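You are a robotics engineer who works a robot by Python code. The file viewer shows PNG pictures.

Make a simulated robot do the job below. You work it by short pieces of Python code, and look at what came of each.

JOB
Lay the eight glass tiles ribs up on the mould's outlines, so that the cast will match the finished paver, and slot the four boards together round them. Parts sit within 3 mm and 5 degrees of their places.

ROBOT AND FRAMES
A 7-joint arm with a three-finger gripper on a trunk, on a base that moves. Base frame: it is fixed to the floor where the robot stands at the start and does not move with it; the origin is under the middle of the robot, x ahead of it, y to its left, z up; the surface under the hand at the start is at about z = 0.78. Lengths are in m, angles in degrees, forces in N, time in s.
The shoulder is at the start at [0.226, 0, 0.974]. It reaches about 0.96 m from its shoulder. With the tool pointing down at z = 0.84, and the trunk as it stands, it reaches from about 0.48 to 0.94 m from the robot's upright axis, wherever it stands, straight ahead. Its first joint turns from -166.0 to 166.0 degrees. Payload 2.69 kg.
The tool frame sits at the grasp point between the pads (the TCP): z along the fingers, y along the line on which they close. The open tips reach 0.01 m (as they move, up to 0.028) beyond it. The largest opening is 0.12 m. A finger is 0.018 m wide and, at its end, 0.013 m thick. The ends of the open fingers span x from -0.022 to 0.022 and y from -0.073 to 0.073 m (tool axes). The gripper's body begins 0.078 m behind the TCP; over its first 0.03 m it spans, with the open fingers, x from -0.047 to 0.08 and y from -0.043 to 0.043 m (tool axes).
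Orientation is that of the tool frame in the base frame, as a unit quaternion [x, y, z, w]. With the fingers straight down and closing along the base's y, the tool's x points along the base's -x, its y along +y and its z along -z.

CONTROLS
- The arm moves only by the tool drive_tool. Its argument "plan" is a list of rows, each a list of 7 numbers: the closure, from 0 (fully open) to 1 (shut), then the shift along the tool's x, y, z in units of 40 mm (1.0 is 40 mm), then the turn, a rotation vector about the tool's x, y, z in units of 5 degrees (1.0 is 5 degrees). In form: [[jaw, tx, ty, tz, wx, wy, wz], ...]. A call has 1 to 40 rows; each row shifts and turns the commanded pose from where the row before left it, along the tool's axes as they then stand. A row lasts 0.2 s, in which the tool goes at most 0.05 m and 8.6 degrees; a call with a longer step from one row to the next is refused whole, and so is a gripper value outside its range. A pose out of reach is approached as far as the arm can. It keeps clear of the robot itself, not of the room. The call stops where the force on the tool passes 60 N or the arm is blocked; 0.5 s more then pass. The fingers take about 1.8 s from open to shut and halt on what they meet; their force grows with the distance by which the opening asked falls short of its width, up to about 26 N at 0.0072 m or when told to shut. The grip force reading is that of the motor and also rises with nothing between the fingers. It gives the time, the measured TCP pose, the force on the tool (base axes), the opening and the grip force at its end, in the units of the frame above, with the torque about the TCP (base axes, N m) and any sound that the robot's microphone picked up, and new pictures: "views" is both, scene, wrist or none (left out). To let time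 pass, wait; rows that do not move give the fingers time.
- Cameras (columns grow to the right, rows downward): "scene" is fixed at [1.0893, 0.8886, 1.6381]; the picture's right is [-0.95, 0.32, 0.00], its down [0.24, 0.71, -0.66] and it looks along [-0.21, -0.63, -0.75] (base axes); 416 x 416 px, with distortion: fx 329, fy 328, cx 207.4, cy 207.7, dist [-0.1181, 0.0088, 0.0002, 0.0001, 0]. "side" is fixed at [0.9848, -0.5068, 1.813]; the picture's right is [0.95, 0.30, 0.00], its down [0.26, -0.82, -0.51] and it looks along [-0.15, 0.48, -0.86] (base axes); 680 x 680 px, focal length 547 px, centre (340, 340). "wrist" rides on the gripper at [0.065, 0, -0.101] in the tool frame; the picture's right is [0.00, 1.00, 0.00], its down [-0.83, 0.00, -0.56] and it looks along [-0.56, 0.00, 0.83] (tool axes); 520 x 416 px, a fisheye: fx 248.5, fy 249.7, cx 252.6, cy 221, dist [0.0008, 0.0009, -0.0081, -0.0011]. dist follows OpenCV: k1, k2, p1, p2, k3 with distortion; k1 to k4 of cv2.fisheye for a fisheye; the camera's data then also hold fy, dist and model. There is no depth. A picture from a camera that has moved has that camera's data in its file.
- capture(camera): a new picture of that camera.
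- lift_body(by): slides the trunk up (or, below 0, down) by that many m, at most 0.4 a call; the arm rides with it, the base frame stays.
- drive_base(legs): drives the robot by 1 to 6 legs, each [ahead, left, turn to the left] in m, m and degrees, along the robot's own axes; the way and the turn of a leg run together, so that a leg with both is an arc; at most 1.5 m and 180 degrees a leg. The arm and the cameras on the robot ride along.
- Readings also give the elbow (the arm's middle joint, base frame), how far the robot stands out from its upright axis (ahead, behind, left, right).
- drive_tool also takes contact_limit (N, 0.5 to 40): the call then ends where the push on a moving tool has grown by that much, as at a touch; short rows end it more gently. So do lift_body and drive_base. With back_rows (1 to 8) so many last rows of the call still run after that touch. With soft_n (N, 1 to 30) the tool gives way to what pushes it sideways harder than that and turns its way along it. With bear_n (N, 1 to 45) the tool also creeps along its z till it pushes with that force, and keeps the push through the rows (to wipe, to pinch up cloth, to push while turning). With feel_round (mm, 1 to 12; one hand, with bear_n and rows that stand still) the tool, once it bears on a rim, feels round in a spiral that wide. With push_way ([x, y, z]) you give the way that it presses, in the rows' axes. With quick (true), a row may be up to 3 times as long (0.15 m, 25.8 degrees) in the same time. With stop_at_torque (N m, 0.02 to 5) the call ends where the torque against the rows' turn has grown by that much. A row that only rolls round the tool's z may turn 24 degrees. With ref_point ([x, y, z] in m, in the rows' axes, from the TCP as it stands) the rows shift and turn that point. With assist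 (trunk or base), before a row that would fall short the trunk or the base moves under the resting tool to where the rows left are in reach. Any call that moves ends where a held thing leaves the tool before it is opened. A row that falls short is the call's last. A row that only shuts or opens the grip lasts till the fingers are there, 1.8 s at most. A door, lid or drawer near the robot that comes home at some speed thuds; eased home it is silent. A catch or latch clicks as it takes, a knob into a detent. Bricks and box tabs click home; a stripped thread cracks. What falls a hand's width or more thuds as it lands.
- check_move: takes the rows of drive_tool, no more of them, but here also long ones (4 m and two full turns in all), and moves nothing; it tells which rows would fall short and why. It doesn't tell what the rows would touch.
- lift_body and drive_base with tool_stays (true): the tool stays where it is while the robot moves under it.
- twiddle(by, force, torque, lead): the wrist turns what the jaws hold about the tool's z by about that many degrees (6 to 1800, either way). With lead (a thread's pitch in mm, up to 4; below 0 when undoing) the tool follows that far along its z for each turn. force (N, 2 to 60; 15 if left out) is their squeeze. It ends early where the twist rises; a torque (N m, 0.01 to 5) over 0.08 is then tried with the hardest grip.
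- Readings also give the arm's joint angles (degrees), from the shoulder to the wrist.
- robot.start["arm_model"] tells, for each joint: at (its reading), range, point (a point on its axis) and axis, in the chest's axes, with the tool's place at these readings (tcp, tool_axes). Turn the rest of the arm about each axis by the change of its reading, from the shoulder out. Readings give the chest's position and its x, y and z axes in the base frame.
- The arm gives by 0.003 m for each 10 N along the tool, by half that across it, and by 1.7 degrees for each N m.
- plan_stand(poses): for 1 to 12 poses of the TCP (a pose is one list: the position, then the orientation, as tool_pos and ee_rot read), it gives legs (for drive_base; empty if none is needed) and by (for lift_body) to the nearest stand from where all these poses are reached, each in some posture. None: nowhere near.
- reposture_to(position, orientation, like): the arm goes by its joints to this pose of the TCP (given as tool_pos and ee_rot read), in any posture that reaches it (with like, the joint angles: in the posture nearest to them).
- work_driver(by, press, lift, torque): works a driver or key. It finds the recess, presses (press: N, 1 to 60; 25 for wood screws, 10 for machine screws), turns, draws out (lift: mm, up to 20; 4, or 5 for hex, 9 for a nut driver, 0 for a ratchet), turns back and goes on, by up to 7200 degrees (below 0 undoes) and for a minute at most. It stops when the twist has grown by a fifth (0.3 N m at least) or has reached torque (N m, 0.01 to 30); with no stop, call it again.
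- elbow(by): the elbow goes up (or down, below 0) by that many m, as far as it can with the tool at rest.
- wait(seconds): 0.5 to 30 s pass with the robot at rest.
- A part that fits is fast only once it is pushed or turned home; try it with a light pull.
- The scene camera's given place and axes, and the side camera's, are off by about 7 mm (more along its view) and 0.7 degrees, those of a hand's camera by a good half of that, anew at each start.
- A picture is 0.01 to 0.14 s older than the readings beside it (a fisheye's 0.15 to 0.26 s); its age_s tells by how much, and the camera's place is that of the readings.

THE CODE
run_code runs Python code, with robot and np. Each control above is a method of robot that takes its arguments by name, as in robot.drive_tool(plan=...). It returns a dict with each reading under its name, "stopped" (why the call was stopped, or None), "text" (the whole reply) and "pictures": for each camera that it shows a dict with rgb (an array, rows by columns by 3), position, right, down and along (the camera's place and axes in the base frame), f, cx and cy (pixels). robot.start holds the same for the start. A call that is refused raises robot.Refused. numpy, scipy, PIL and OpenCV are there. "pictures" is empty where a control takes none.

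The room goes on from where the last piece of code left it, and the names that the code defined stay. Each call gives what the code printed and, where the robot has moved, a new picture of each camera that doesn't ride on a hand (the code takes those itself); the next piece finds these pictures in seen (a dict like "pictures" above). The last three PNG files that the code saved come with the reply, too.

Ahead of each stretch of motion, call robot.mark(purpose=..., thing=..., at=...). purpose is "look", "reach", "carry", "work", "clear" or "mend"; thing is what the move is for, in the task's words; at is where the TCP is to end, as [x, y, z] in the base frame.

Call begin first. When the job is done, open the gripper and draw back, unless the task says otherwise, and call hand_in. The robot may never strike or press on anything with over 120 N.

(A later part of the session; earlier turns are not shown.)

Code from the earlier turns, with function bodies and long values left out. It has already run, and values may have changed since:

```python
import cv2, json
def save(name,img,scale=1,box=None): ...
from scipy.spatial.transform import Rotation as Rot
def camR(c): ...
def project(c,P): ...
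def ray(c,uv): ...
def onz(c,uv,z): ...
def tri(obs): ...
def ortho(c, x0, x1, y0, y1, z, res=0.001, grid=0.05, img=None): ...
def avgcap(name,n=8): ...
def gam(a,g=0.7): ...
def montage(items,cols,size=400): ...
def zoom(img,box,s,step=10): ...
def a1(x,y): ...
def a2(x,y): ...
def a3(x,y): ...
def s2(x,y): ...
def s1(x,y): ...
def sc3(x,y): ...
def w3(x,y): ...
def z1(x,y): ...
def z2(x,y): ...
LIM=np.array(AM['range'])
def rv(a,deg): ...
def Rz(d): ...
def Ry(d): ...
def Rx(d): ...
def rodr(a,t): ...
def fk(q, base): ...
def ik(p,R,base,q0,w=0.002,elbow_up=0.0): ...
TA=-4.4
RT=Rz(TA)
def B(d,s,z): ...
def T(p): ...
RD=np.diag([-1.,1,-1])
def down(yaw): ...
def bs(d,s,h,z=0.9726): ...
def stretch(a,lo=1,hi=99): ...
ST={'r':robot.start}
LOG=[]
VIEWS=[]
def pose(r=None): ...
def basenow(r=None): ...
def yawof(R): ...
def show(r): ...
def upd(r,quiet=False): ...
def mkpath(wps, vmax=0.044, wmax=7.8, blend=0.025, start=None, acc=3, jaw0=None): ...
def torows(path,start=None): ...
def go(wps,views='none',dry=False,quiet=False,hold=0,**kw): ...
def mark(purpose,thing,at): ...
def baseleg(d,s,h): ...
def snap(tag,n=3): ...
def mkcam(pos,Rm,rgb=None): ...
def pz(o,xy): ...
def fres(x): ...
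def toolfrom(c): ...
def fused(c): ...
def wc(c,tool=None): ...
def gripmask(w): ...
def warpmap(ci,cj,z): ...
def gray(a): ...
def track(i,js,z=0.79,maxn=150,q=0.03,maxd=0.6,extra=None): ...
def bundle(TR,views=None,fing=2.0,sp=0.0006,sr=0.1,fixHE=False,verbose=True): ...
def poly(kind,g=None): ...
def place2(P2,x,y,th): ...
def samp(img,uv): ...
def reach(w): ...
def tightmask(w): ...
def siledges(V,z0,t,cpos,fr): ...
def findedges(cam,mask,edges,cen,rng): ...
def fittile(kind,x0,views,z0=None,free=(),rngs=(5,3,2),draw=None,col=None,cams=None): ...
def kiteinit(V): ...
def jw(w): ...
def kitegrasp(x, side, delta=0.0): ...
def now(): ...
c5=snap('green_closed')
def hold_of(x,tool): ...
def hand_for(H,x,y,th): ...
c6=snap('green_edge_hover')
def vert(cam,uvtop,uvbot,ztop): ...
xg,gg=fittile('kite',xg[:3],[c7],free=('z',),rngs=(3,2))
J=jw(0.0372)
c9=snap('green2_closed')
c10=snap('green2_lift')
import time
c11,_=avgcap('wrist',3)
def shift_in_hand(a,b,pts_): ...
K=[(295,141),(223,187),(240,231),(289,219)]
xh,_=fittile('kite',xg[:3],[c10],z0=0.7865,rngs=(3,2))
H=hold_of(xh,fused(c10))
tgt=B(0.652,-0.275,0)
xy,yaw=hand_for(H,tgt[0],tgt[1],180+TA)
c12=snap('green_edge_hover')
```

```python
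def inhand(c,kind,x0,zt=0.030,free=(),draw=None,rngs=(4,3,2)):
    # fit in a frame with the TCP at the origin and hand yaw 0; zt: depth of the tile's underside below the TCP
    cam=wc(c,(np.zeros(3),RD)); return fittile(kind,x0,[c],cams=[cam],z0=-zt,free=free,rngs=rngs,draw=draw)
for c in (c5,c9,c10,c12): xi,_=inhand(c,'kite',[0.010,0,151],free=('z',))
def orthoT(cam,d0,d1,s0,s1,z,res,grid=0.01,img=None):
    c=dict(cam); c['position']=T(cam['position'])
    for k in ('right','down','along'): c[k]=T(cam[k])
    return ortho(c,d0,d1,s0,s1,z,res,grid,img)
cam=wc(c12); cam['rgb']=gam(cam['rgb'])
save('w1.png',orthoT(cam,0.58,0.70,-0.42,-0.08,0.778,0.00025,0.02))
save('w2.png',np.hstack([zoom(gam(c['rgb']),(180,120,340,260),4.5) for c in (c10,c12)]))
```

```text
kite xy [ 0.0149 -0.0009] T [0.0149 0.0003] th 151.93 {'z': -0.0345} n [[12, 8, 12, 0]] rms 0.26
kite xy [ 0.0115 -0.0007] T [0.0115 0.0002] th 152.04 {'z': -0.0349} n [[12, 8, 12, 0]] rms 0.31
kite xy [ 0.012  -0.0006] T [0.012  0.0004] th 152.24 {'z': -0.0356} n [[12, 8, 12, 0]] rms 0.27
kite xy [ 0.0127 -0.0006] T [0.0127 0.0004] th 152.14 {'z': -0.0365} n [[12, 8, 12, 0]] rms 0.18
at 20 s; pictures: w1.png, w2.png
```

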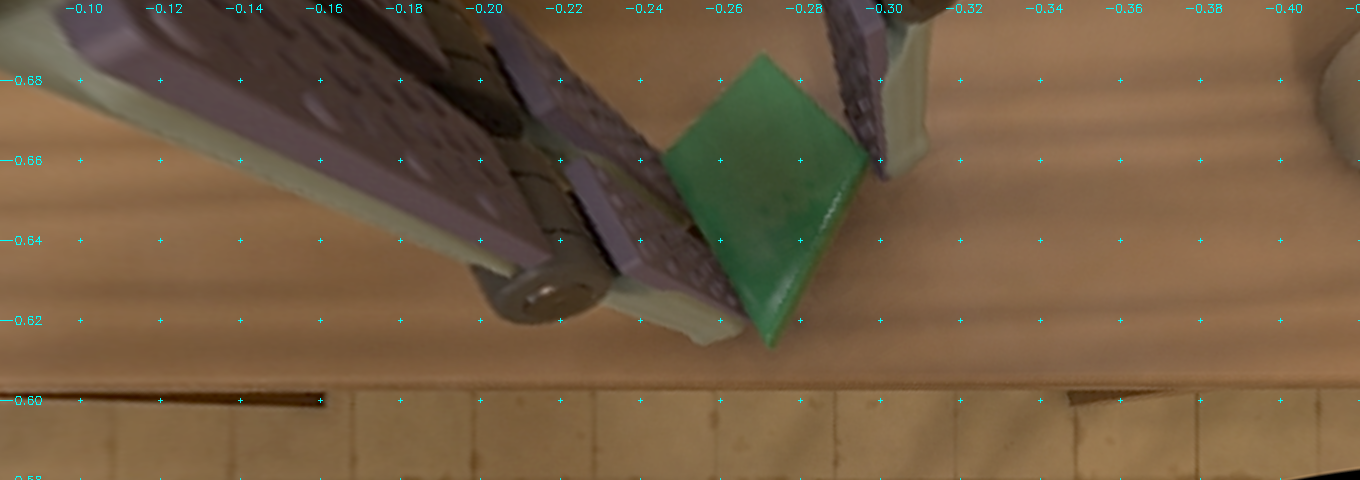

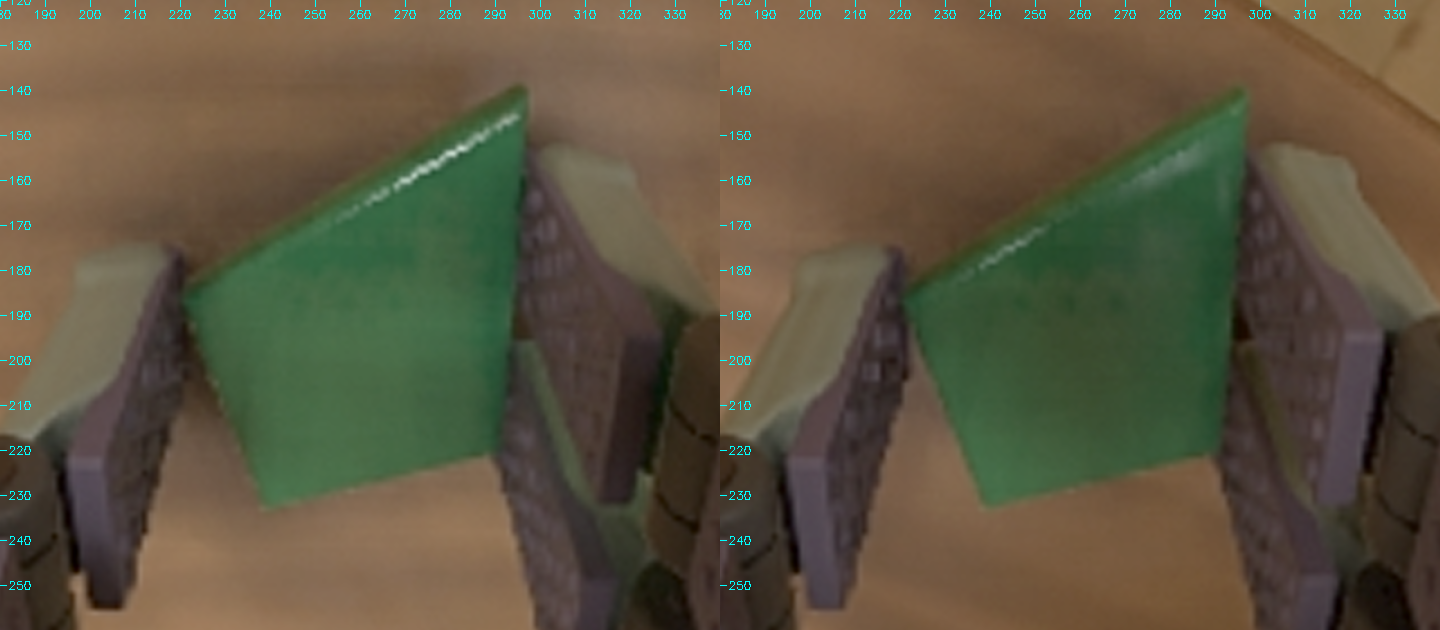

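```python
ims=[]
for c in (VIEWS[0],VIEWS[1],c6,c12):
    cam=wc(c); cam['rgb']=gam(cam['rgb']); print(T(cam['position'])); ims.append(orthoT(cam,0.58,0.68,-0.50,0.15,0.778,0.0005,0.02))
save('w1.png',np.vstack(ims))
```

```text
[ 0.5197 -0.2344  1.1639]
[ 0.6386 -0.3285  1.1643]
[ 0.6946 -0.2227  0.9853]
[ 0.5935 -0.312   0.9171]
at 20 s; pictures: w1.png
```

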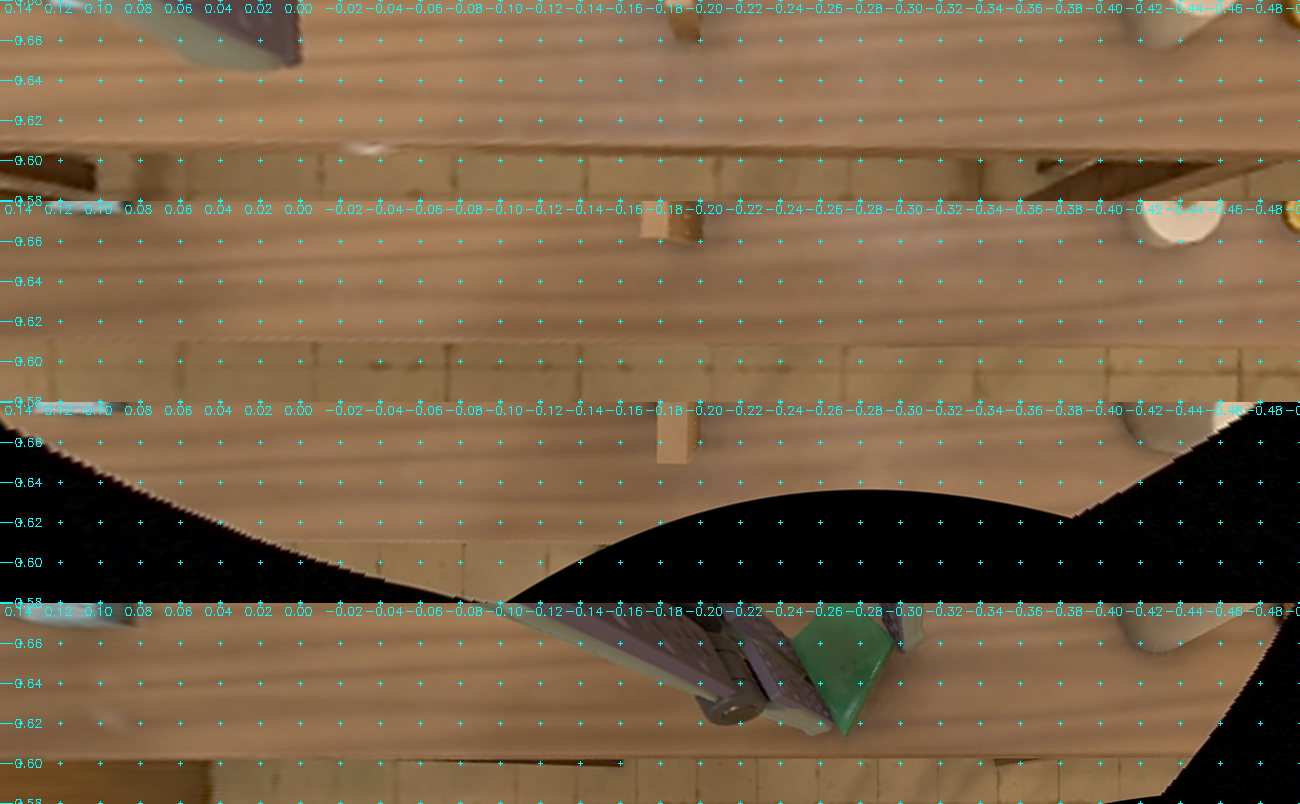

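```python
print([(v['tag'],v.get('age_s')) for v in VIEWS])
r=robot.capture(camera='wrist'); cc=r['pictures']['wrist']; print(r['text'],{k:v for k,v in cc.items() if k!='rgb'})
print(np.abs(cc['rgb'].astype(int)-c12['rgb']).mean())
cam=wc(c12); cam['rgb']=gam(cc['rgb']); a=orthoT(cam,0.58,0.68,-0.50,0.15,0.778,0.0005,0.02)
cam['rgb']=gam(c12['rgb']); b=orthoT(cam,0.58,0.68,-0.50,0.15,0.778,0.0005,0.02)
save('w1.png',np.vstack([a,b]))
```

```text
[('start', 0.225), ('afterbase', 0.219), ('green_hi', 0.233), ('green_lo', 0.238), ('green_touch', 0.228), ('green_closed', 0.217), ('green_edge_hover', 0.228), ('green2_lo', 0.234), ('green2_touch', 0.225), ('green2_closed', 0.229), ('green2_lift', 0.238), ('green_edge_hover', 0.213)]
taken {'position': array([ 0.5629, -0.3558,  0.9233]), 'right': array([-0.4233,  0.906 ,  0.0033]), 'down': array([0.7547, 0.3506, 0.5545]), 'along': array([ 0.5012,  0.2373, -0.8322]), 'f': 248.5, 'cx': 252.6, 'cy': 221.0, 'fy': 249.7, 'dist': array([ 0.0008,  0.0009, -0.0081, -0.0011]), 'model': 'fisheye', 'age_s': 0.213}
6.721782544378698
at 20 s; pictures: w1.png
```

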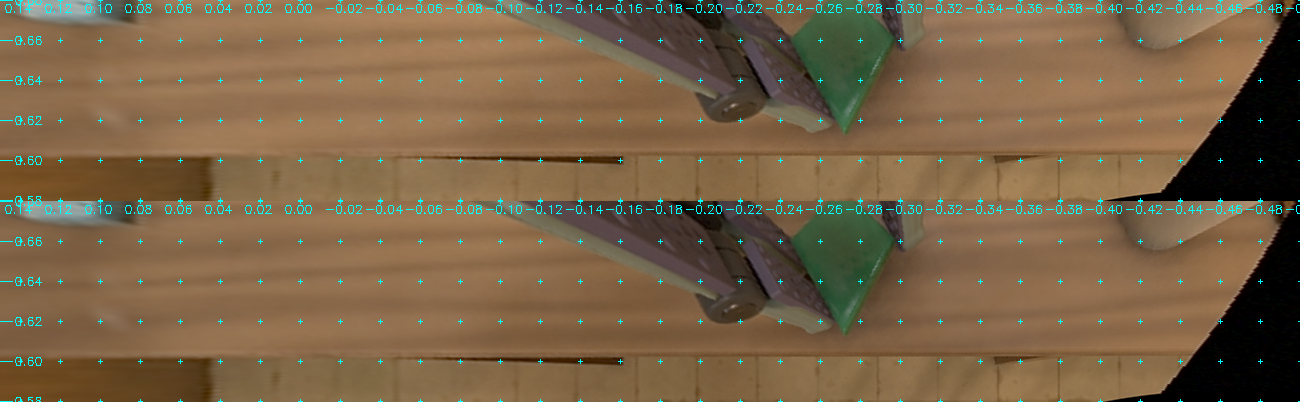

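```python
r=upd(robot.wait(seconds=0.5))
c13=snap('green_edge_hover2')
print(toolfrom(c12)[0],toolfrom(c13)[0])
ims=[]
for c in (c12,c13):
    cam=wc(c); cam['rgb']=gam(cam['rgb']); ims.append(orthoT(cam,0.58,0.68,-0.50,0.15,0.778,0.0005,0.02))
save('w1.png',np.vstack(ims))
xi,_=inhand(c13,'kite',[0.010,0,151],free=('z',))
p=np.array([(60,140),(62,110),(66,277),(56,275),(390,62),(328,15),(422,208),(189,60)],np.float32).reshape(-1,1,2)
q,_,_=cv2.calcOpticalFlowPyrLK(gray(c12['rgb']),gray(c13['rgb']),p,None,winSize=(15,15),maxLevel=2); print((q-p)[:,0].round(2).tolist())
```

```text
t=20.1 stop: None | p [ 0.6219 -0.3293  0.8199] T [ 0.6453 -0.2806  0.8199] yaw 24.7 zax [-0.003  0.003 -1.   ] | F [0.0, 0.9, 0.3] w 0.0403 gf 10.1 | q [-27.9, 101.4, 81.2, 129.8, 75.5, 89.4, 48.4] elbT [0.691 0.078 1.052] chz 0.9745
   >> mean force: [0.5, -0.13, -0.26]
[ 0.6215 -0.3286  0.8217] [ 0.6218 -0.3286  0.8215]
kite xy [ 0.0129 -0.0006] T [0.0129 0.0004] th 152.63 {'z': -0.0368} n [[12, 8, 12, 0]] rms 0.28
[[0.1899999976158142, 0.8999999761581421], [-0.25, 0.7599999904632568], [-0.800000011920929, 0.1599999964237213], [-0.75, 0.27000001072883606], [-0.019999999552965164, 1.8700000047683716], [0.5600000023841858, 1.4700000286102295], [-1.5199999809265137, 2.25], [-0.5, 1.590000033378601]]
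at 20 s; pictures: scene, side, w1.png
```

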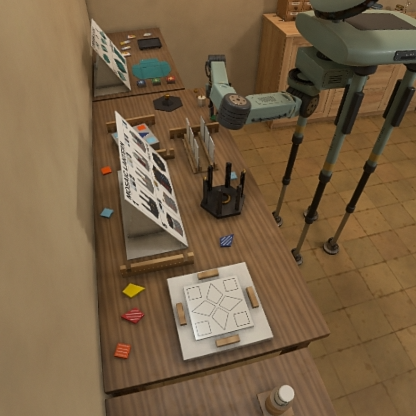

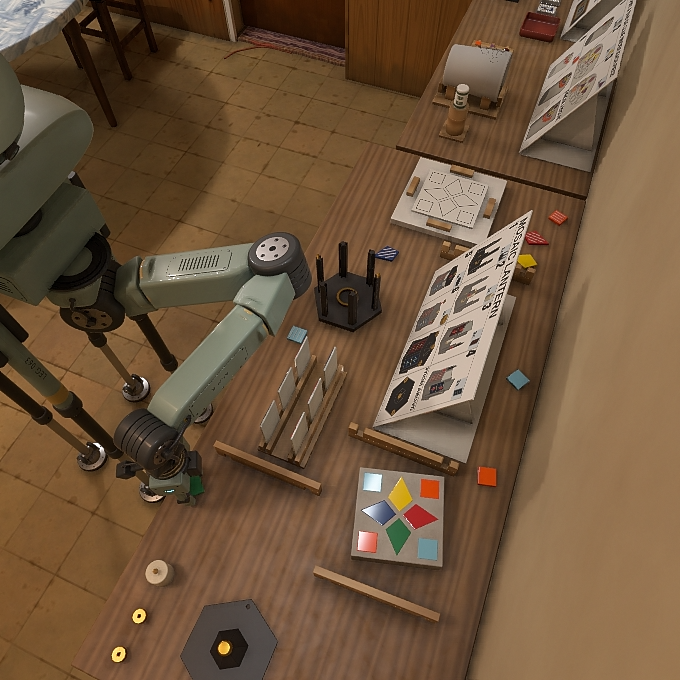

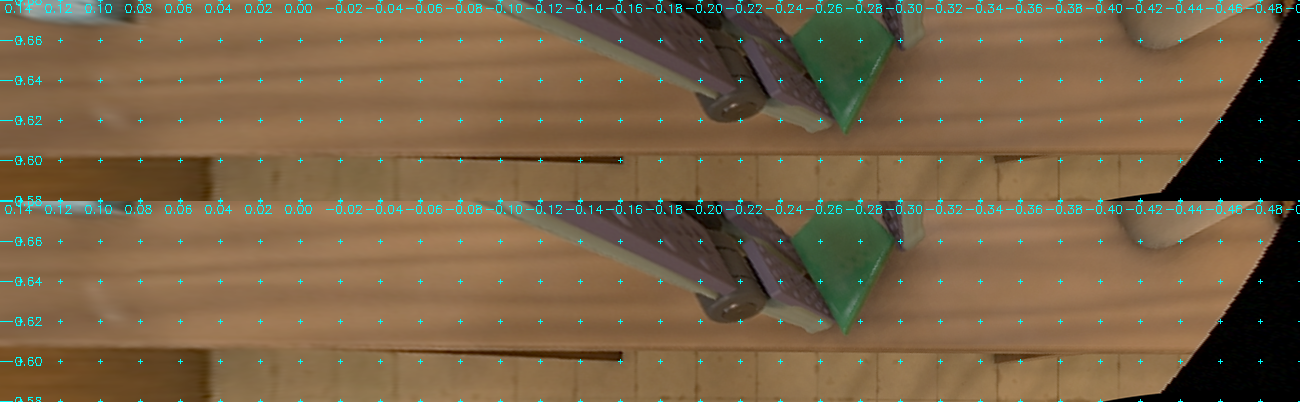

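```python
for c in (c9,c10,c12,c13): xi,_=inhand(c,'kite',[0.010,0,151],zt=0.034)
save('w1.png',np.vstack([np.hstack([zoom(gam(c['rgb']),bx,9,5) for c in (c9,c10,c12,c13)]) for bx in ((210,170,250,205),(275,130,315,165),(225,210,265,245),(270,200,310,235))]))
```

```text
kite xy [ 0.0109 -0.0005] T [0.011  0.0003] th 151.76 {} n [[12, 8, 12, 0]] rms 0.33
kite xy [ 0.0109 -0.0003] T [0.0109 0.0005] th 151.70 {} n [[12, 8, 12, 0]] rms 0.37
kite xy [ 0.011  -0.0002] T [0.011  0.0006] th 151.26 {} n [[12, 8, 12, 0]] rms 0.39
kite xy [ 0.011  -0.0002] T [0.011  0.0006] th 151.40 {} n [[12, 8, 12, 0]] rms 0.38
at 20 s; pictures: w1.png
```

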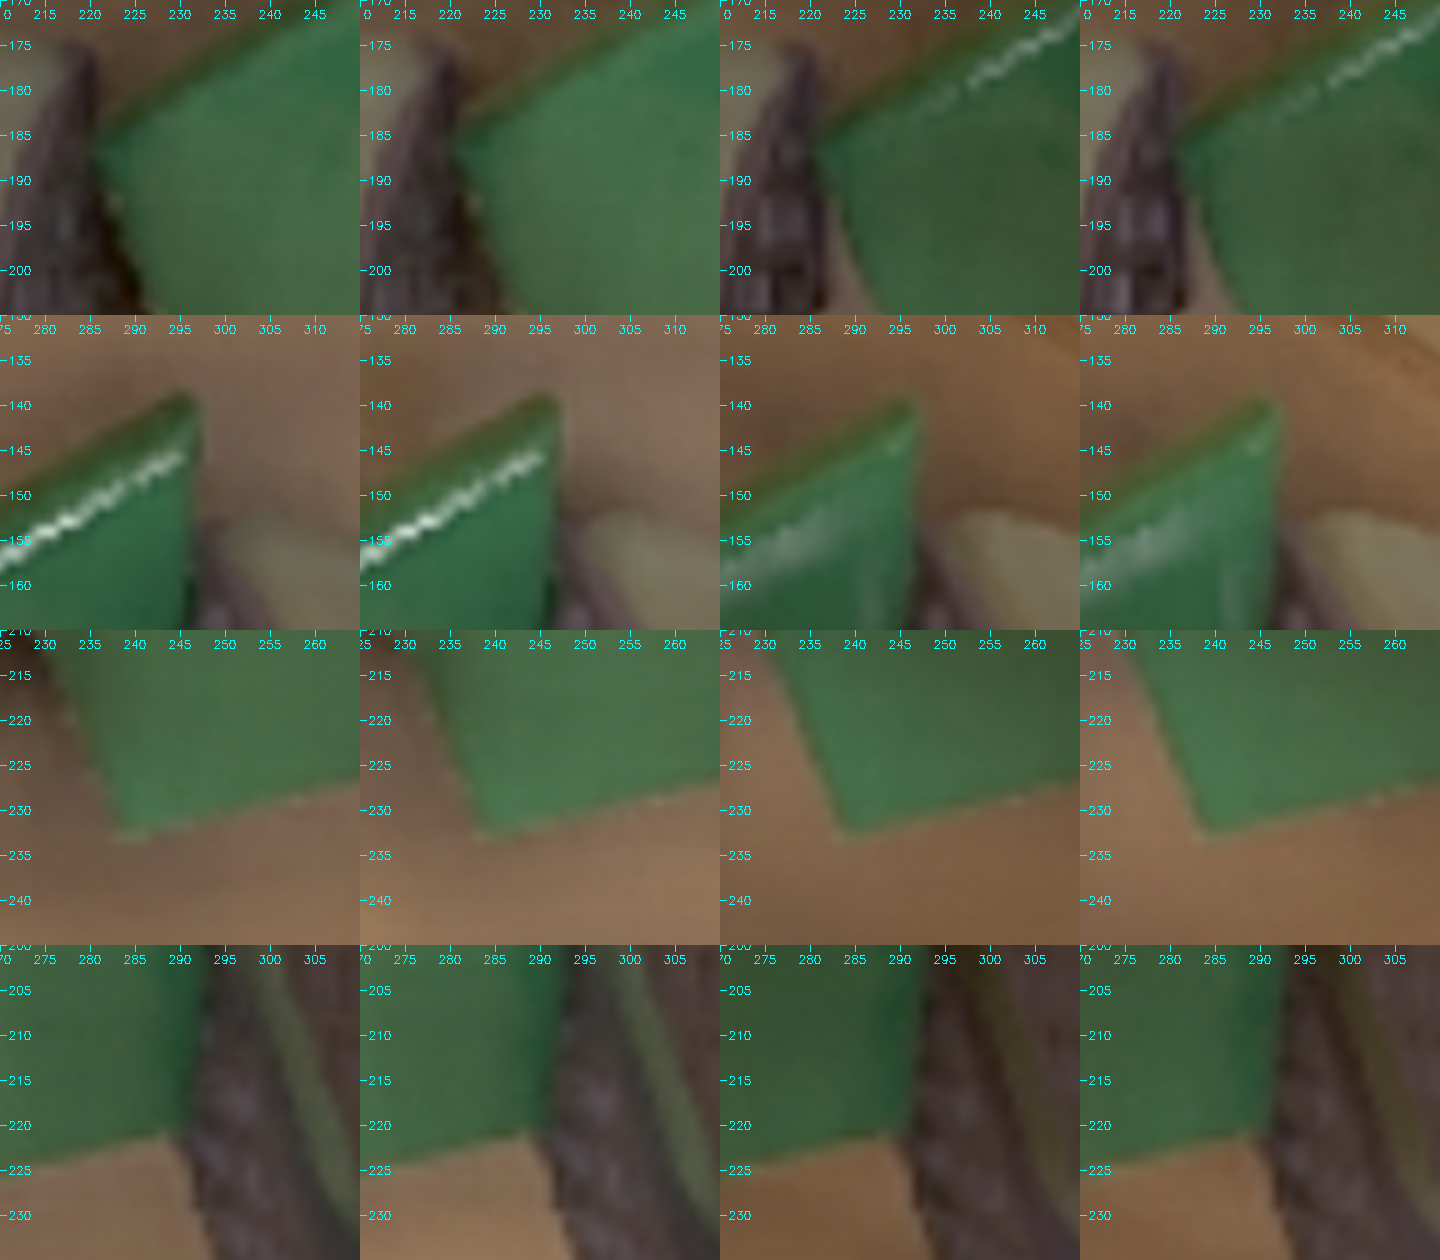

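```python
p,R=now(); tgt=p+B(-0.033,0,0); tgt[2]=0.8083
r=go([(tgt+[0,0,0.004],down(24.3),J),(tgt,down(24.3),J)],start=(p,R),vmax=0.012,blend=0.004,hold=2)
c14=snap('green_set')
cam=wc(c14); cam['rgb']=gam(cam['rgb'])
save('w1.png',orthoT(cam,0.57,0.67,-0.38,-0.18,0.777,0.0002,0.01))
```

```text
t=21.8 stop: None | p [ 0.5888 -0.3278  0.8077] T [ 0.6122 -0.2817  0.8077] yaw 24.2 zax [-0.     0.002 -1.   ] | F [1.8, 0.6, 3.0] w 0.0403 gf 9.6 | q [-26.5, 101.4, 82.0, 134.7, 76.3, 87.7, 42.9] elbT [0.692 0.071 1.052] chz 0.9746
   >> mean force: [0.71, 0.01, 1.77]
   >> joints allow a turn about the tool's z of: [130.0, -220.0]
   err mm [-0.1 -1.4 -0.6] deg [ 0.11  0.02 -0.06]
at 22 s; pictures: scene, side, w1.png
```

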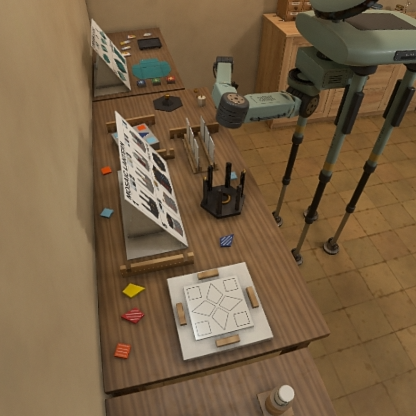

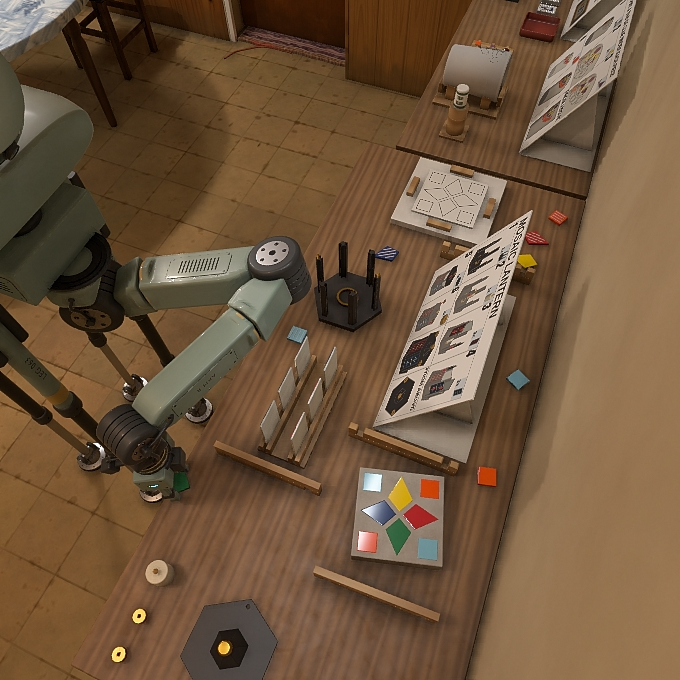

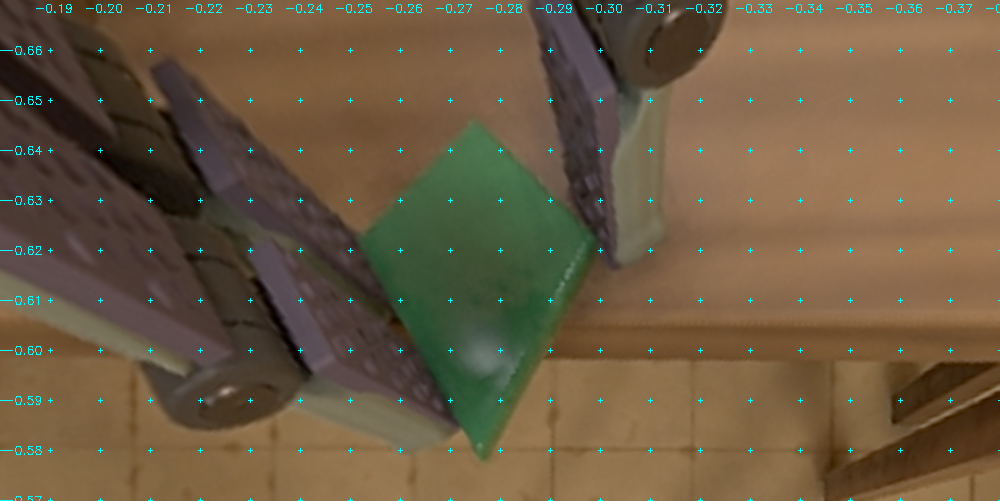

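```python
p,R=now()
mark('clear','green kite tile',B(0.69,-0.24,0.97))
r=upd(robot.drive_tool(plan=[[jw(0.05),0,0,-0.0005/0.04,0,0,0],[jw(0.05),0,0,0,0,0,0]]),True); ST['jaw']=jw(0.05)
p,R=pose()
r=go([(p+[0,0,0.05],R,jw(0.05)),(B(0.68,-0.26,0.97),down(10),jw(0.05))],hold=1)
c15=snap('after_green')
def boxpts(lo,hi,st=0.008):
    ax=[np.linspace(l,h,max(2,int(np.ceil((h-l)/st))+1)) for l,h in zip(lo,hi)]; P=np.stack(np.meshgrid(*ax,indexing='ij'),-1).reshape(-1,3)
    return P[(np.isclose(P,lo)|np.isclose(P,hi)).any(1)]
def cylpts(r,h0,h1,axis,st=0.008):
    a=np.linspace(0,2*np.pi,int(2*np.pi*r/st),endpoint=False); hs=np.linspace(h0,h1,int((h1-h0)/st)+2)
    P=np.array([[r*np.cos(t),r*np.sin(t),h] for t in a for h in hs]+[[r*.5*np.cos(t),r*.5*np.sin(t),h] for t in a[::2] for h in (h0,h1)])
    return P if axis==2 else P[:,[0,2,1]]
def handpts(w):
    L=[boxpts([-.009,-w/2-.013,-.02],[.009,-w/2,.028]),boxpts([-.022,w/2,-.02],[.022,w/2+.013,.028]),
       boxpts([-.012,-w/2-.022,-.035],[.012,-w/2,-.015]),boxpts([-.025,w/2,-.035],[.025,w/2+.022,-.015]),
       boxpts([-.012,-max(.043,w/2+.012),-.078],[.012,-.02,-.035]),boxpts([-.025,.02,-.078],[.025,max(.043,w/2+.012),-.035])]
    return np.vstack(L)
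BODY=np.vstack([boxpts([-.047,-.043,-.135],[.045,.043,-.078]),boxpts([.045,-.02,-.125],[.083,.02,-.085]),cylpts(.04,-.2,-.135,2)])
FORE=boxpts([-.041,-.028,0.02],[.041,.028,0.33]); DRUM=cylpts(.037,-.042,.042,1); ELB=cylpts(.05,-.05,.05,1); UPP=boxpts([-.035,-.03,0.05],[.035,.03,0.33]); SHO=cylpts(.06,-.05,.05,1)
def armpts(q,base,w=0.05,tool=None):
    p,R,P,Ax=fk(q,base); sh=0 if tool is None else tool-p
    def fr(y,z): return np.array([np.cross(y,z),y,z])
    Ff=fr(Ax[5],-Ax[4]); Fu=fr(Ax[3],Ax[2])
    return dict(fing=p+sh+handpts(w)@R.T,body=p+sh+BODY@R.T,drum=P[5]+sh+DRUM@Ff,fore=P[5]+sh+FORE@Ff,elb=P[3]+ELB@Fu,upp=P[1]+UPP@Fu,sho=P[1]+SHO@fr(Ax[1],Ax[2]))
r=ST['r']; A=armpts(r['joint angles'],basenow(),0.05,pose()[0])
S1,_=avgcap('side',1); S2,_=avgcap('scene',1)
def overlay(cam,A,box,s):
    im=zoom(gam(cam['rgb']),box,s,0); cl=[(255,0,0),(0,255,0),(0,255,255),(255,255,0),(255,0,255),(255,255,255),(0,0,255)]
    for (k,P),c in zip(A.items(),cl):
        U=((project(cam,P)-box[:2])*s).astype(np.int32); cv2.polylines(im,[cv2.convexHull(U)],True,c,1)
    return im
save('w1.png',overlay(S1,A,(20,170,340,520),3.5)); save('w2.png',overlay(S2,A,(170,10,340,140),7))
```

```text
t=24.7 stop: None | p [ 0.6553 -0.3105  0.9718] T [ 0.6772 -0.2593  0.9718] yaw 10.1 zax [ 0.    -0.004 -1.   ] | F [0.5, 0.6, -0.2] w 0.0492 gf 0.0 | q [-30.3, 107.7, 63.1, 116.6, 61.3, 104.2, 71.5] elbT [0.673 0.09  1.101] chz 0.9748
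   >> joints allow a turn about the tool's z of: [100.0, -250.0]
   err mm [-2.7  0.9  1.8] deg [-0.23 -0.02  0.1 ]
at 25 s; pictures: scene, side, w1.png, w2.png
```

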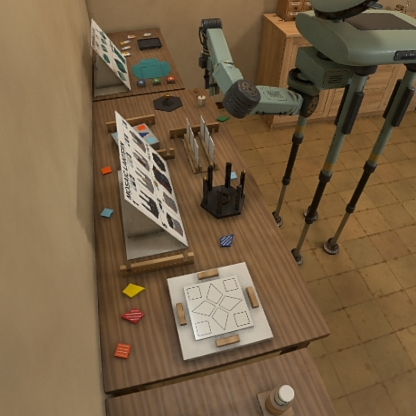

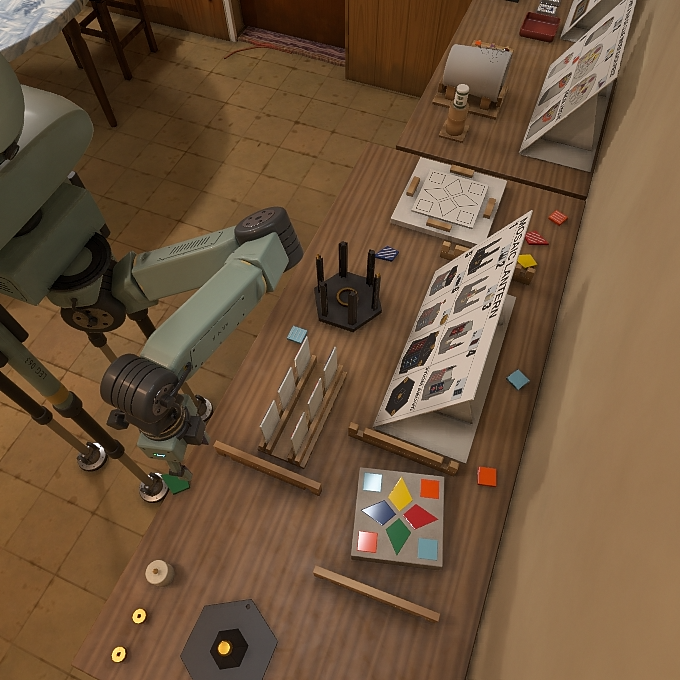

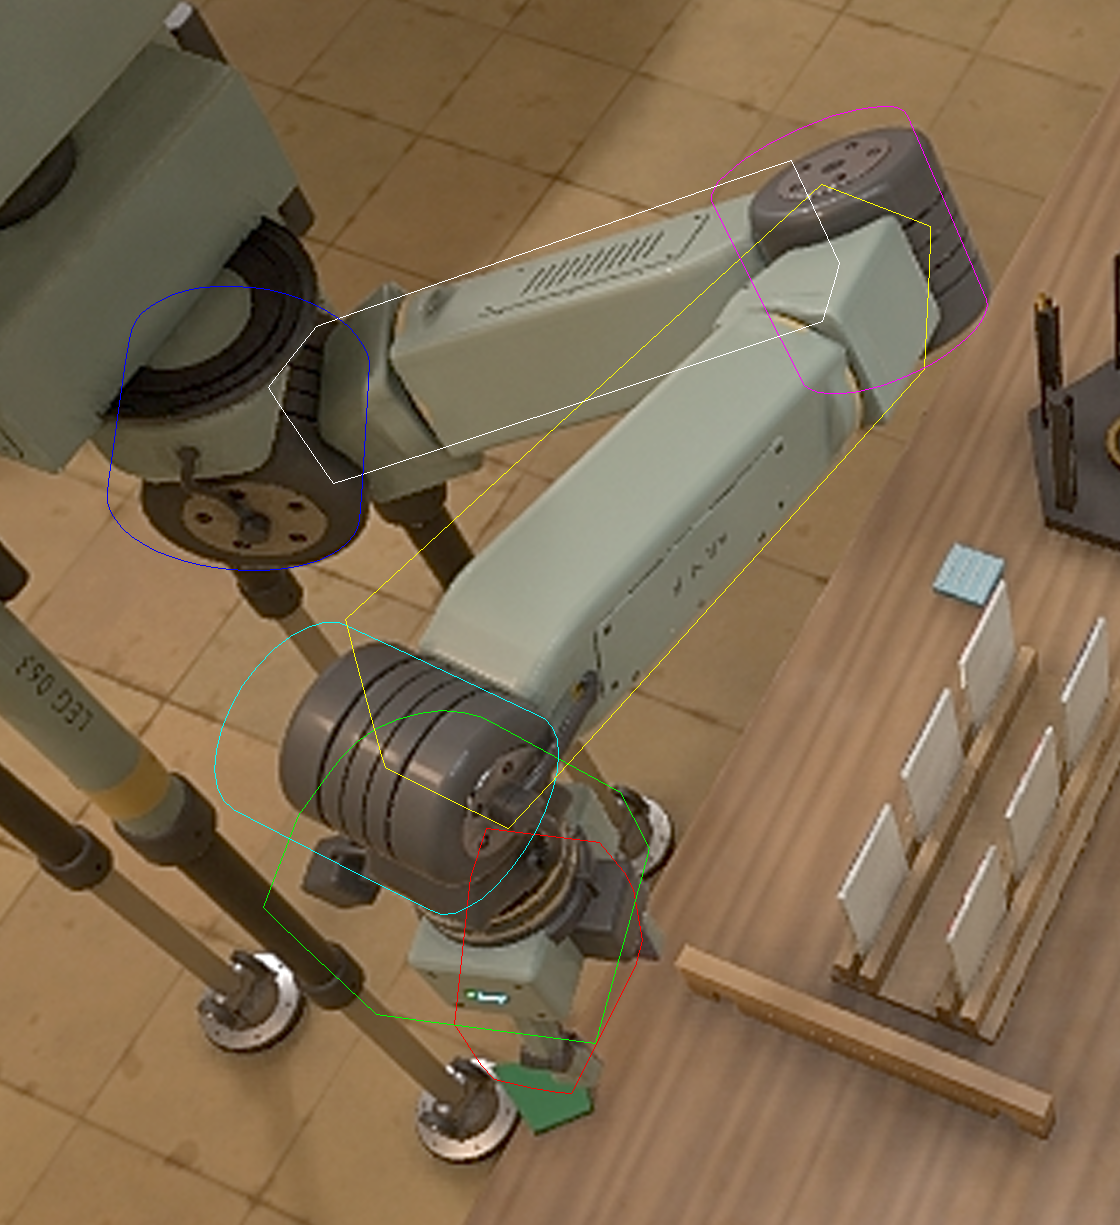

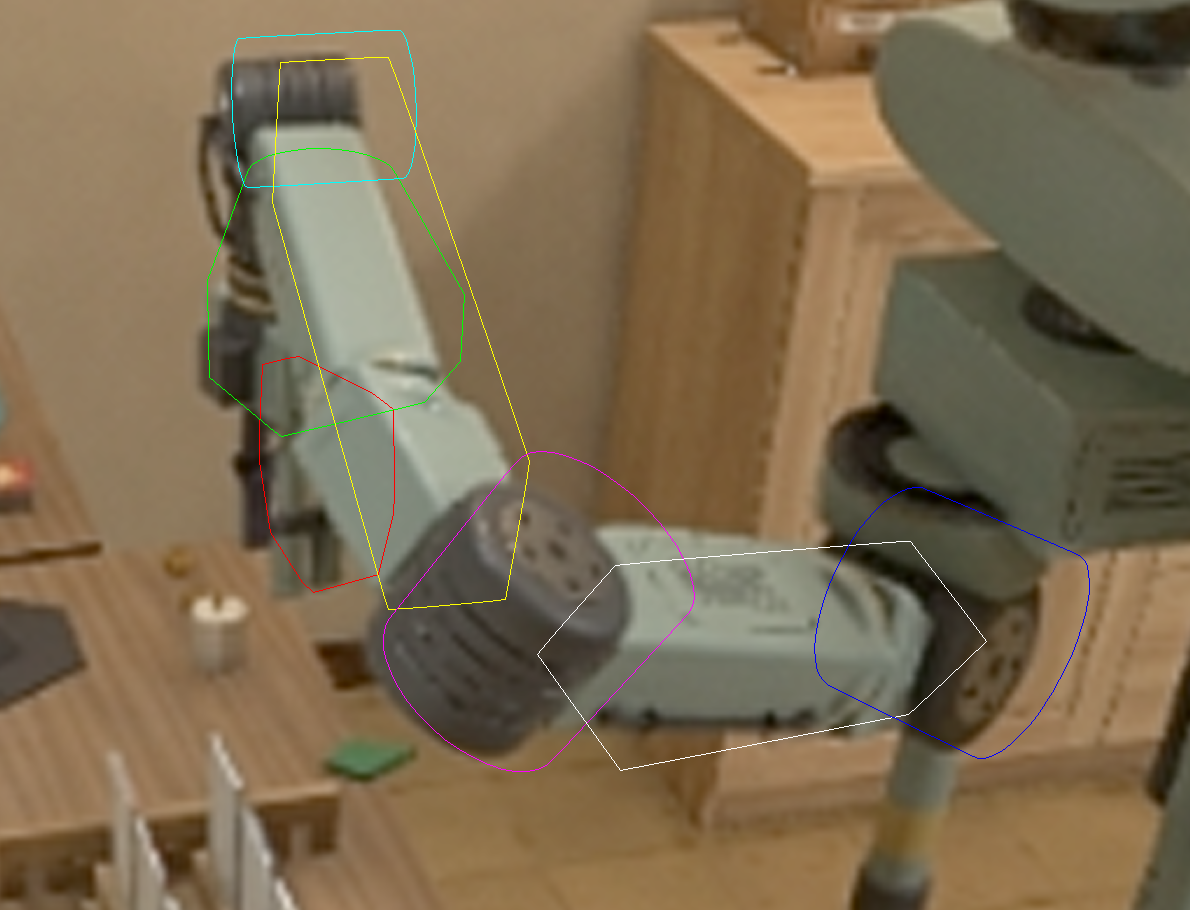

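```python
FORE=boxpts([-.036,-.026,0.02],[.036,.026,0.33]); DRUM=np.vstack([cylpts(.035,-.034,.034,1),cylpts(.01,-.047,.047,1)]); ELB=cylpts(.042,-.048,.048,1); SHO=cylpts(.05,-.04,.04,1)
BODY=np.vstack([boxpts([-.022,-.043,-.13],[.022,.043,-.078]),boxpts([-.047,-.022,-.13],[.022,.022,-.085]),boxpts([.022,-.016,-.125],[.083,.016,-.088]),cylpts(.036,-.2,-.13,2)])
def jac(q,base):
    p,R,P,Ax=fk(q,base); return np.vstack([np.cross(Ax,p-P).T,Ax.T]),p,R
def simulate(q,base,path,W=None,sub=3):
    q=np.array(q,float); out=[]; W=np.ones(7) if W is None else np.array(W,float)
    p0,R0,_,_=fk(q,base)
    for pp,RR,j in path:
        for it in range(sub):
            Jm,p,R=jac(q,base); e=np.r_[pp-p,Rot.from_matrix(RR@R.T).as_rotvec()]; Wl=W.copy()
            for k in range(4):
                Jw=Jm*Wl; dq=np.degrees(Wl*(Jw.T@np.linalg.solve(Jw@Jw.T+1e-5*np.eye(6),e)))
                bad=((q+dq>LIM[:,1])|(q+dq<LIM[:,0]))&(Wl>0)
                if not bad.any(): break
                Wl[bad]=0
            q=np.clip(q+dq,LIM[:,0],LIM[:,1])
        out.append(q.copy())
    return out
for a,b in zip(LOG[:-1],LOG[1:]):
    if np.linalg.norm(np.array(a['tool_pos'])-b['tool_pos'])<0.05: continue
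    pa=mkpath([(*pose(b),0)],start=pose(a)); print(np.array(b['joint angles']),simulate(a['joint angles'],basenow(a),pa)[-1].round(1))
# settled-view tracks and re-fit of the mount
print([(i,v['tag']) for i,v in enumerate(VIEWS)])
```

```text
[-21.8 104.2  76.4  87.1  76.1 103.9 120.3] [-19.5  99.3  71.3  85.8  81.7 109.1 119.9]
[-22.8  98.4  82.   92.4  81.3  97.7 117.2] [-22.3  98.3  82.1  92.1  81.4  97.7 117. ]
[-37.7 101.9  74.4 115.3  72.9  98.3  91.1] [-37.1 101.7  74.1 115.1  72.9  98.8  90.7]
[-23.2  97.5  84.2  94.8  81.8  95.2 107.8] [-22.6  97.5  84.4  94.3  81.9  95.2 107.7]
[-27.9 101.4  81.2 129.9  75.5  89.4  48.3] [-27.1 100.8  81.1 129.4  75.9  90.1  48. ]
[-30.3 107.7  63.1 116.6  61.3 104.2  71.5] [-29.5 107.7  63.1 116.   61.4 104.5  71.2]
[(0, 'start'), (1, 'afterbase'), (2, 'green_hi'), (3, 'green_lo'), (4, 'green_touch'), (5, 'green_closed'), (6, 'green_edge_hover'), (7, 'green2_lo'), (8, 'green2_touch'), (9, 'green2_closed'), (10, 'green2_lift'), (11, 'green_edge_hover'), (12, 'green_edge_hover2'), (13, 'green_set'), (14, 'after_green')]
at 25 s; pictures: none, as the robot has not moved
```

```python
def sdbox(P,lo,hi):
    q=np.abs(P-(np.array(lo)+hi)/2)-(np.array(hi)-lo)/2; return np.linalg.norm(np.maximum(q,0),axis=1)+np.minimum(q.max(1),0)
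ENV=dict(wall=1.216,top=(1.072,1.042),bot=(0.924,0.783),s0=-0.037,s1=0.384)
BOXES=dict(lantern=([0.69,0.15,0.78],[0.845,0.30,0.916]),panes=([0.735,-0.16,0.78],[0.83,0.065,0.901]),b1=([0.917,0.43,0.78],[1.133,0.443,0.826]),b2=([0.885,-0.07,0.78],[1.10,-0.057,0.826]),
  b3=([0.659,-0.202,0.78],[0.875,-0.188,0.826]),b4=([0.92,-0.33,0.78],[1.137,-0.315,0.826]),paver=([0.93,-0.28,0.78],[1.125,-0.085,0.818]),candle=([0.655,-0.455,0.78],[0.70,-0.41,0.835]),
  lid=([0.75,-0.56,0.78],[0.91,-0.40,0.84]),bottle=([0.80,0.80,0.78],[0.92,0.92,0.97]),stand2=([1.02,0.88,0.78],[1.22,1.4,1.08]),table=([0.606,-0.6,0.752],[1.22,0.75,0.78]))
def envdist(Pb,skip=()):
    P=Pb@RT; out={'wall':(ENV['wall']-P[:,0]).min()}
    a=np.array(ENV['bot']); b=np.array(ENV['top']); u=(b-a)/np.linalg.norm(b-a); n=np.array([u[1],-u[0]]); Q=P[:,[0,2]]-a
    out['stand']=sdbox(np.c_[Q@u,Q@n,P[:,1]],[0,-0.002,ENV['s0']],[np.linalg.norm(b-a),0.002,ENV['s1']]).min()
    gd=np.maximum(np.maximum(-(Q@n),P[:,0]-(1.098-(P[:,2]-0.78)*0.14)),P[:,2]-1.03)
    out['gusset']=min(np.hypot(np.maximum(gd,0),P[:,1]-s).min() for s in (0.047,0.295))
    for k,(lo,hi) in BOXES.items(): out[k]=sdbox(P,lo,hi).min()
    return {k:v for k,v in out.items() if k not in skip}
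def selfdist(A,base):
    R=Rz(base[2]); out=1
    for k in ('fing','body','drum','fore','elb'):
        P=(A[k]-[base[0],base[1],0])@R
        for lx,ly in ((0.135,0.145),(0.135,-0.145)): out=min(out,np.hypot(P[:,0]-lx,P[:,1]-ly).min()-0.04)
        out=min(out,np.hypot(np.maximum(np.hypot(P[:,0],P[:,1])-0.306,0),np.maximum(base[3]+0.22-P[:,2],0)).min())
    return out
def checkpath(path,q=None,base=None,skip=(),lim=0.035,step=1,quiet=False):
    q=ST['r']['joint angles'] if q is None else q; base=base or basenow(); qs=simulate(q,base,path); best={}; sd=1
    for i in list(range(0,len(path)-1,step))+[len(path)-1]:
        A=armpts(qs[i],base,0.12*(1-path[i][2])); sd=min(sd,selfdist(A,base))
        for part,P in A.items():
            for k,v in envdist(P,skip).items():
                if part=='fing' and k=='table': continue
                if v<lim and v<best.get((part,k),(9,))[0]: best[(part,k)]=(v,i)
    err=max(np.linalg.norm(fk(a,base)[0]-p[0]) for a,p in zip(qs,path)); mg=np.minimum(np.array(qs)-LIM[:,0],LIM[:,1]-np.array(qs)).min(0)
    if not quiet: print(len(path),'rows q',qs[-1].round(0),'elb',T(fk(qs[-1],base)[2][3]).round(3),'err %.4f'%err,'margin',mg.round(0),'self %.3f'%sd,{'%s-%s'%k:(round(float(v[0])*1000),v[1]) for k,v in best.items()})
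    return qs,best
q=ST['r']['joint angles']; J=jw(0.046)
for d,s,h in [(0.35,-0.42,0),(0.35,-0.35,0),(0.36,-0.28,0),(0.33,-0.35,15),(0.38,-0.2,0)]:
    base=bs(d,s,h,0.9746); st=fk(q,base)[:2]
    pa=mkpath([(B(1.10,-0.16,0.92),down(90),J),(B(1.155,-0.10,0.87),down(98),J),(B(1.159,-0.048,0.84),down(98),J),(B(1.159,-0.048,0.808),down(98),J)],start=st)
    print(d,s,h,T(st[0]).round(2)); _=checkpath(pa,q,base,lim=0.05)
```

```text
0.35 -0.42 0 [ 0.89 -0.62  0.97]
18 rows q [-54.  93.  83.  43.  93.  97.  88.] elb [ 0.815 -0.149  0.999] err 0.0000 margin [98. 17. 64. 29. 71.  6. 84.] self 0.185 {'fing-wall': (10, 17), 'fing-paver': (1, 15), 'body-wall': (10, 17), 'drum-wall': (16, 17), 'fing-b2': (15, 17), 'fore-stand': (1, 17), 'drum-stand': (45, 17), 'elb-panes': (45, 17)}
0.35 -0.35 0 [ 0.89 -0.55  0.97]
17 rows q [-57.  94.  84.  59.  90.  97.  75.] elb [ 0.8   -0.067  1.   ] err 0.0000 margin [101.  17.  63.  30.  74.   8.  97.] self 0.185 {'fing-wall': (10, 16), 'fing-b2': (15, 16), 'fing-paver': (1, 14), 'body-wall': (10, 16), 'drum-wall': (21, 16), 'fore-stand': (-2, 16), 'elb-panes': (47, 16)}
0.36 -0.28 0 [ 0.9  -0.48  0.97]
17 rows q [-58.  95.  85.  73.  87.  96.  63.] elb [0.804 0.007 1.006] err 0.0000 margin [104.  17.  62.  30.  77.  10. 101.] self 0.184 {'fing-wall': (10, 16), 'fing-b2': (15, 16), 'fing-paver': (1, 14), 'body-wall': (10, 16), 'drum-wall': (15, 16), 'fore-stand': (-2, 16), 'fore-gusset': (37, 16)}
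0.33 -0.35 15 [ 0.9  -0.41  0.97]
15 rows q [-36.  96.  88.  59.  86.  94.  70.] elb [ 0.799 -0.033  1.013] err 0.0000 margin [122.  17.  59.  31.  78.  11. 101.] self 0.201 {'fing-wall': (10, 14), 'fing-b2': (15, 14), 'fing-paver': (1, 12), 'body-wall': (10, 14), 'drum-wall': (18, 14), 'fore-stand': (-1, 13)}
0.38 -0.2 0 [ 0.92 -0.4   0.97]
17 rows q [-58.  96.  87.  85.  84.  94.  50.] elb [0.824 0.086 1.017] err 0.0000 margin [106.  16.  60.  30.  80.  11. 102.] self 0.182 {'fing-wall': (10, 16), 'fing-b2': (15, 16), 'fing-paver': (1, 14), 'body-wall': (10, 16), 'drum-wall': (10, 16), 'fore-stand': (-2, 15), 'fore-gusset': (7, 16), 'drum-stand': (46, 16)}
at 25 s; pictures: none, as the robot has not moved
```

```python
del BOXES['paver']
_env0=envdist
def envdist(Pb,skip=()):
    out=_env0(Pb,skip); P=(Pb@RT-[1.024,-0.186,0])@Rz(15.3); out['paver']=sdbox(P,[-.079,-.079,.78],[.079,.079,.817]).min(); return out
def swivel(q,base,by):
    q=np.array(q,float); p0,R0,P,_=fk(q,base); z1=P[3,2]+by
    for it in range(400):
        Jm,p,R=jac(q,base); n=np.linalg.svd(Jm)[2][-1]; z=fk(q,base)[2][3,2]
        if (z1-z)*by<=0: break
        dz=fk(q+0.5*n,base)[2][3,2]-z; qn=q+0.5*n*np.sign(dz*by)
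        Jm,p,R=jac(qn,base); qn=qn+np.degrees(np.linalg.pinv(Jm)@np.r_[p0-p,Rot.from_matrix(R0@R.T).as_rotvec()])
        if (qn>LIM[:,1]).any() or (qn<LIM[:,0]).any(): break
        q=qn
    return q
for d,s,h in [(0.35,-0.42,0),(0.35,-0.35,0),(0.36,-0.28,0),(0.33,-0.45,20),(0.40,-0.2,0),(0.41,0.0,0),(0.41,0.15,0)]:
    base=bs(d,s,h,1.034); st=fk(q,base)[:2]; print(d,s,h,T(st[0]).round(2))
    pa=mkpath([(B(1.14,-0.13,0.87),down(98),J)],start=st)
    qs,_=checkpath(pa,q,base,lim=0.03); q1=swivel(qs[-1],base,0.15)
    pb=mkpath([(B(1.159,-0.048,0.85),down(98),J),(B(1.159,-0.048,0.808),down(98),J)],start=pa[-1][:2]); _=checkpath(pb,q1,base,lim=0.05)
```

```text
0.35 -0.42 0 [ 0.89 -0.62  1.03]
16 rows q [-61.  93.  83.  67.  90.  98.  71.] elb [ 0.782 -0.123  1.056] err 0.0000 margin [ 98.  17.  64.  28.  74.  10. 101.] self 0.202 {'fing-paver': (27, 15), 'fing-wall': (29, 15), 'body-wall': (29, 15)}
5 rows q [-47. 108. 139.  45.  41.  73.  95.] elb [ 0.831 -0.178  1.121] err 0.0000 margin [114.   3.   8.  43. 123.  40.  77.] self 0.161 {'fing-wall': (10, 4), 'fing-b2': (12, 1), 'fing-paver': (27, 0), 'body-wall': (10, 4), 'drum-wall': (13, 4), 'body-stand': (50, 2), 'drum-stand': (42, 4), 'fore-stand': (11, 4)}
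0.35 -0.35 0 [ 0.89 -0.55  1.03]
14 rows q [-60.  94.  84.  76.  88.  97.  60.] elb [ 0.788 -0.058  1.061] err 0.0000 margin [102.  17.  63.  29.  76.  11. 101.] self 0.202 {'fing-paver': (27, 13), 'fing-wall': (29, 13), 'body-wall': (29, 13)}
5 rows q [-50. 112. 130.  61.  49.  70.  82.] elb [ 0.816 -0.104  1.145] err 0.0000 margin [113.   2.  17.  59. 115.  43.  90.] self 0.150 {'fing-wall': (10, 4), 'fing-b2': (12, 1), 'fing-paver': (27, 0), 'body-wall': (10, 4), 'drum-wall': (19, 4), 'fore-stand': (1, 4), 'body-stand': (50, 2), 'drum-stand': (48, 4)}
0.36 -0.28 0 [ 0.9  -0.48  1.03]
14 rows q [-58.  95.  85.  85.  85.  95.  50.] elb [0.806 0.005 1.069] err 0.0000 margin [105.  17.  62.  29.  79.  11. 101.] self 0.202 {'fing-paver': (27, 13), 'fing-wall': (29, 13), 'body-wall': (29, 13), 'drum-wall': (29, 13), 'fore-stand': (29, 13)}
5 rows q [-52. 114. 125.  74.  54.  67.  71.] elb [ 0.818 -0.035  1.163] err 0.0000 margin [112.   1.  22.  64. 110.  45. 101.] self 0.142 {'fing-wall': (10, 4), 'fing-b2': (12, 1), 'fing-paver': (27, 0), 'body-wall': (10, 4), 'drum-wall': (18, 4), 'fore-stand': (0, 4), 'body-stand': (50, 2)}
0.33 -0.45 20 [ 0.91 -0.46  1.03]
12 rows q [-34.  96.  87.  64.  86.  95.  68.] elb [ 0.781 -0.103  1.071] err 0.0000 margin [122.  17.  60.  31.  78.  11. 101.] self 0.203 {'fing-wall': (29, 11), 'fing-paver': (27, 11), 'body-wall': (29, 11)}
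5 rows q [-19. 109. 147.  42.  33.  73.  94.] elb [ 0.826 -0.167  1.122] err 0.0000 margin [144.   2.   0.  40. 131.  41.  78.] self 0.191 {'fing-wall': (10, 4), 'fing-b2': (12, 1), 'fing-paver': (27, 0), 'body-wall': (10, 4), 'drum-wall': (14, 4), 'body-stand': (50, 2), 'drum-stand': (42, 4), 'fore-stand': (9, 4)}
0.4 -0.2 0 [ 0.94 -0.4   1.03]
14 rows q [-57.  97.  86.  98.  82.  93.  36.] elb [0.848 0.082 1.082] err 0.0000 margin [107.  17.  61.  29.  82.  11. 102.] self 0.202 {'fing-paver': (27, 13), 'fore-stand': (20, 13), 'fing-wall': (29, 13), 'body-wall': (29, 13), 'drum-wall': (27, 13)}
5 rows q [-55. 116. 117.  91.  62.  65.  55.] elb [0.839 0.054 1.178] err 0.0000 margin [108.   1.  30.  50. 102.  47. 117.] self 0.131 {'fing-wall': (10, 4), 'fing-b2': (12, 1), 'fing-paver': (27, 0), 'body-wall': (10, 4), 'drum-wall': (12, 4), 'fore-stand': (2, 4), 'body-stand': (50, 2), 'drum-stand': (48, 4), 'fore-gusset': (37, 4), 'fore-wall': (50, 4)}
0.41 0.0 0 [ 0.95 -0.2   1.03]
14 rows q [-35. 103.  91.  98.  78.  88.  15.] elb [0.943 0.174 1.113] err 0.0000 margin [127.  16.  56.  31.  86.  11. 102.] self 0.202 {'fing-paver': (27, 13), 'fing-wall': (29, 13), 'body-wall': (29, 13), 'drum-wall': (30, 13)}
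5 rows q [-37. 119. 117.  98.  62.  63.  31.] elb [0.913 0.171 1.193] err 0.0000 margin [126.   0.  30.  49. 102.  48. 141.] self 0.158 {'fing-wall': (10, 4), 'fing-b2': (12, 1), 'fing-paver': (27, 0), 'body-wall': (10, 4), 'drum-wall': (8, 4), 'fore-wall': (39, 4), 'fore-stand': (10, 4), 'body-stand': (50, 2), 'drum-stand': (38, 4), 'fore-gusset': (32, 4)}
0.41 0.15 0 [ 0.95 -0.05  1.03]
14 rows q [-13. 104.  95.  84.  75.  87.   8.] elb [0.985 0.196 1.118] err 0.0000 margin [134.  16.  52.  31.  89.  11. 102.] self 0.202 {'fing-stand': (8, 5), 'body-stand': (9, 7), 'fing-paver': (27, 13), 'fing-wall': (29, 13), 'body-wall': (29, 13), 'drum-wall': (29, 13)}
5 rows q [-15. 120. 124.  90.  55.  61.  22.] elb [0.953 0.205 1.199] err 0.0000 margin [149.   0.  23.  57. 109.  48. 150.] self 0.173 {'fing-wall': (10, 4), 'fing-b2': (12, 1), 'fing-paver': (27, 0), 'body-wall': (10, 4), 'drum-wall': (9, 4), 'fore-wall': (36, 4), 'fore-stand': (17, 4), 'body-stand': (50, 2), 'drum-stand': (37, 4), 'fore-gusset': (35, 4)}
at 25 s; pictures: none, as the robot has not moved
```

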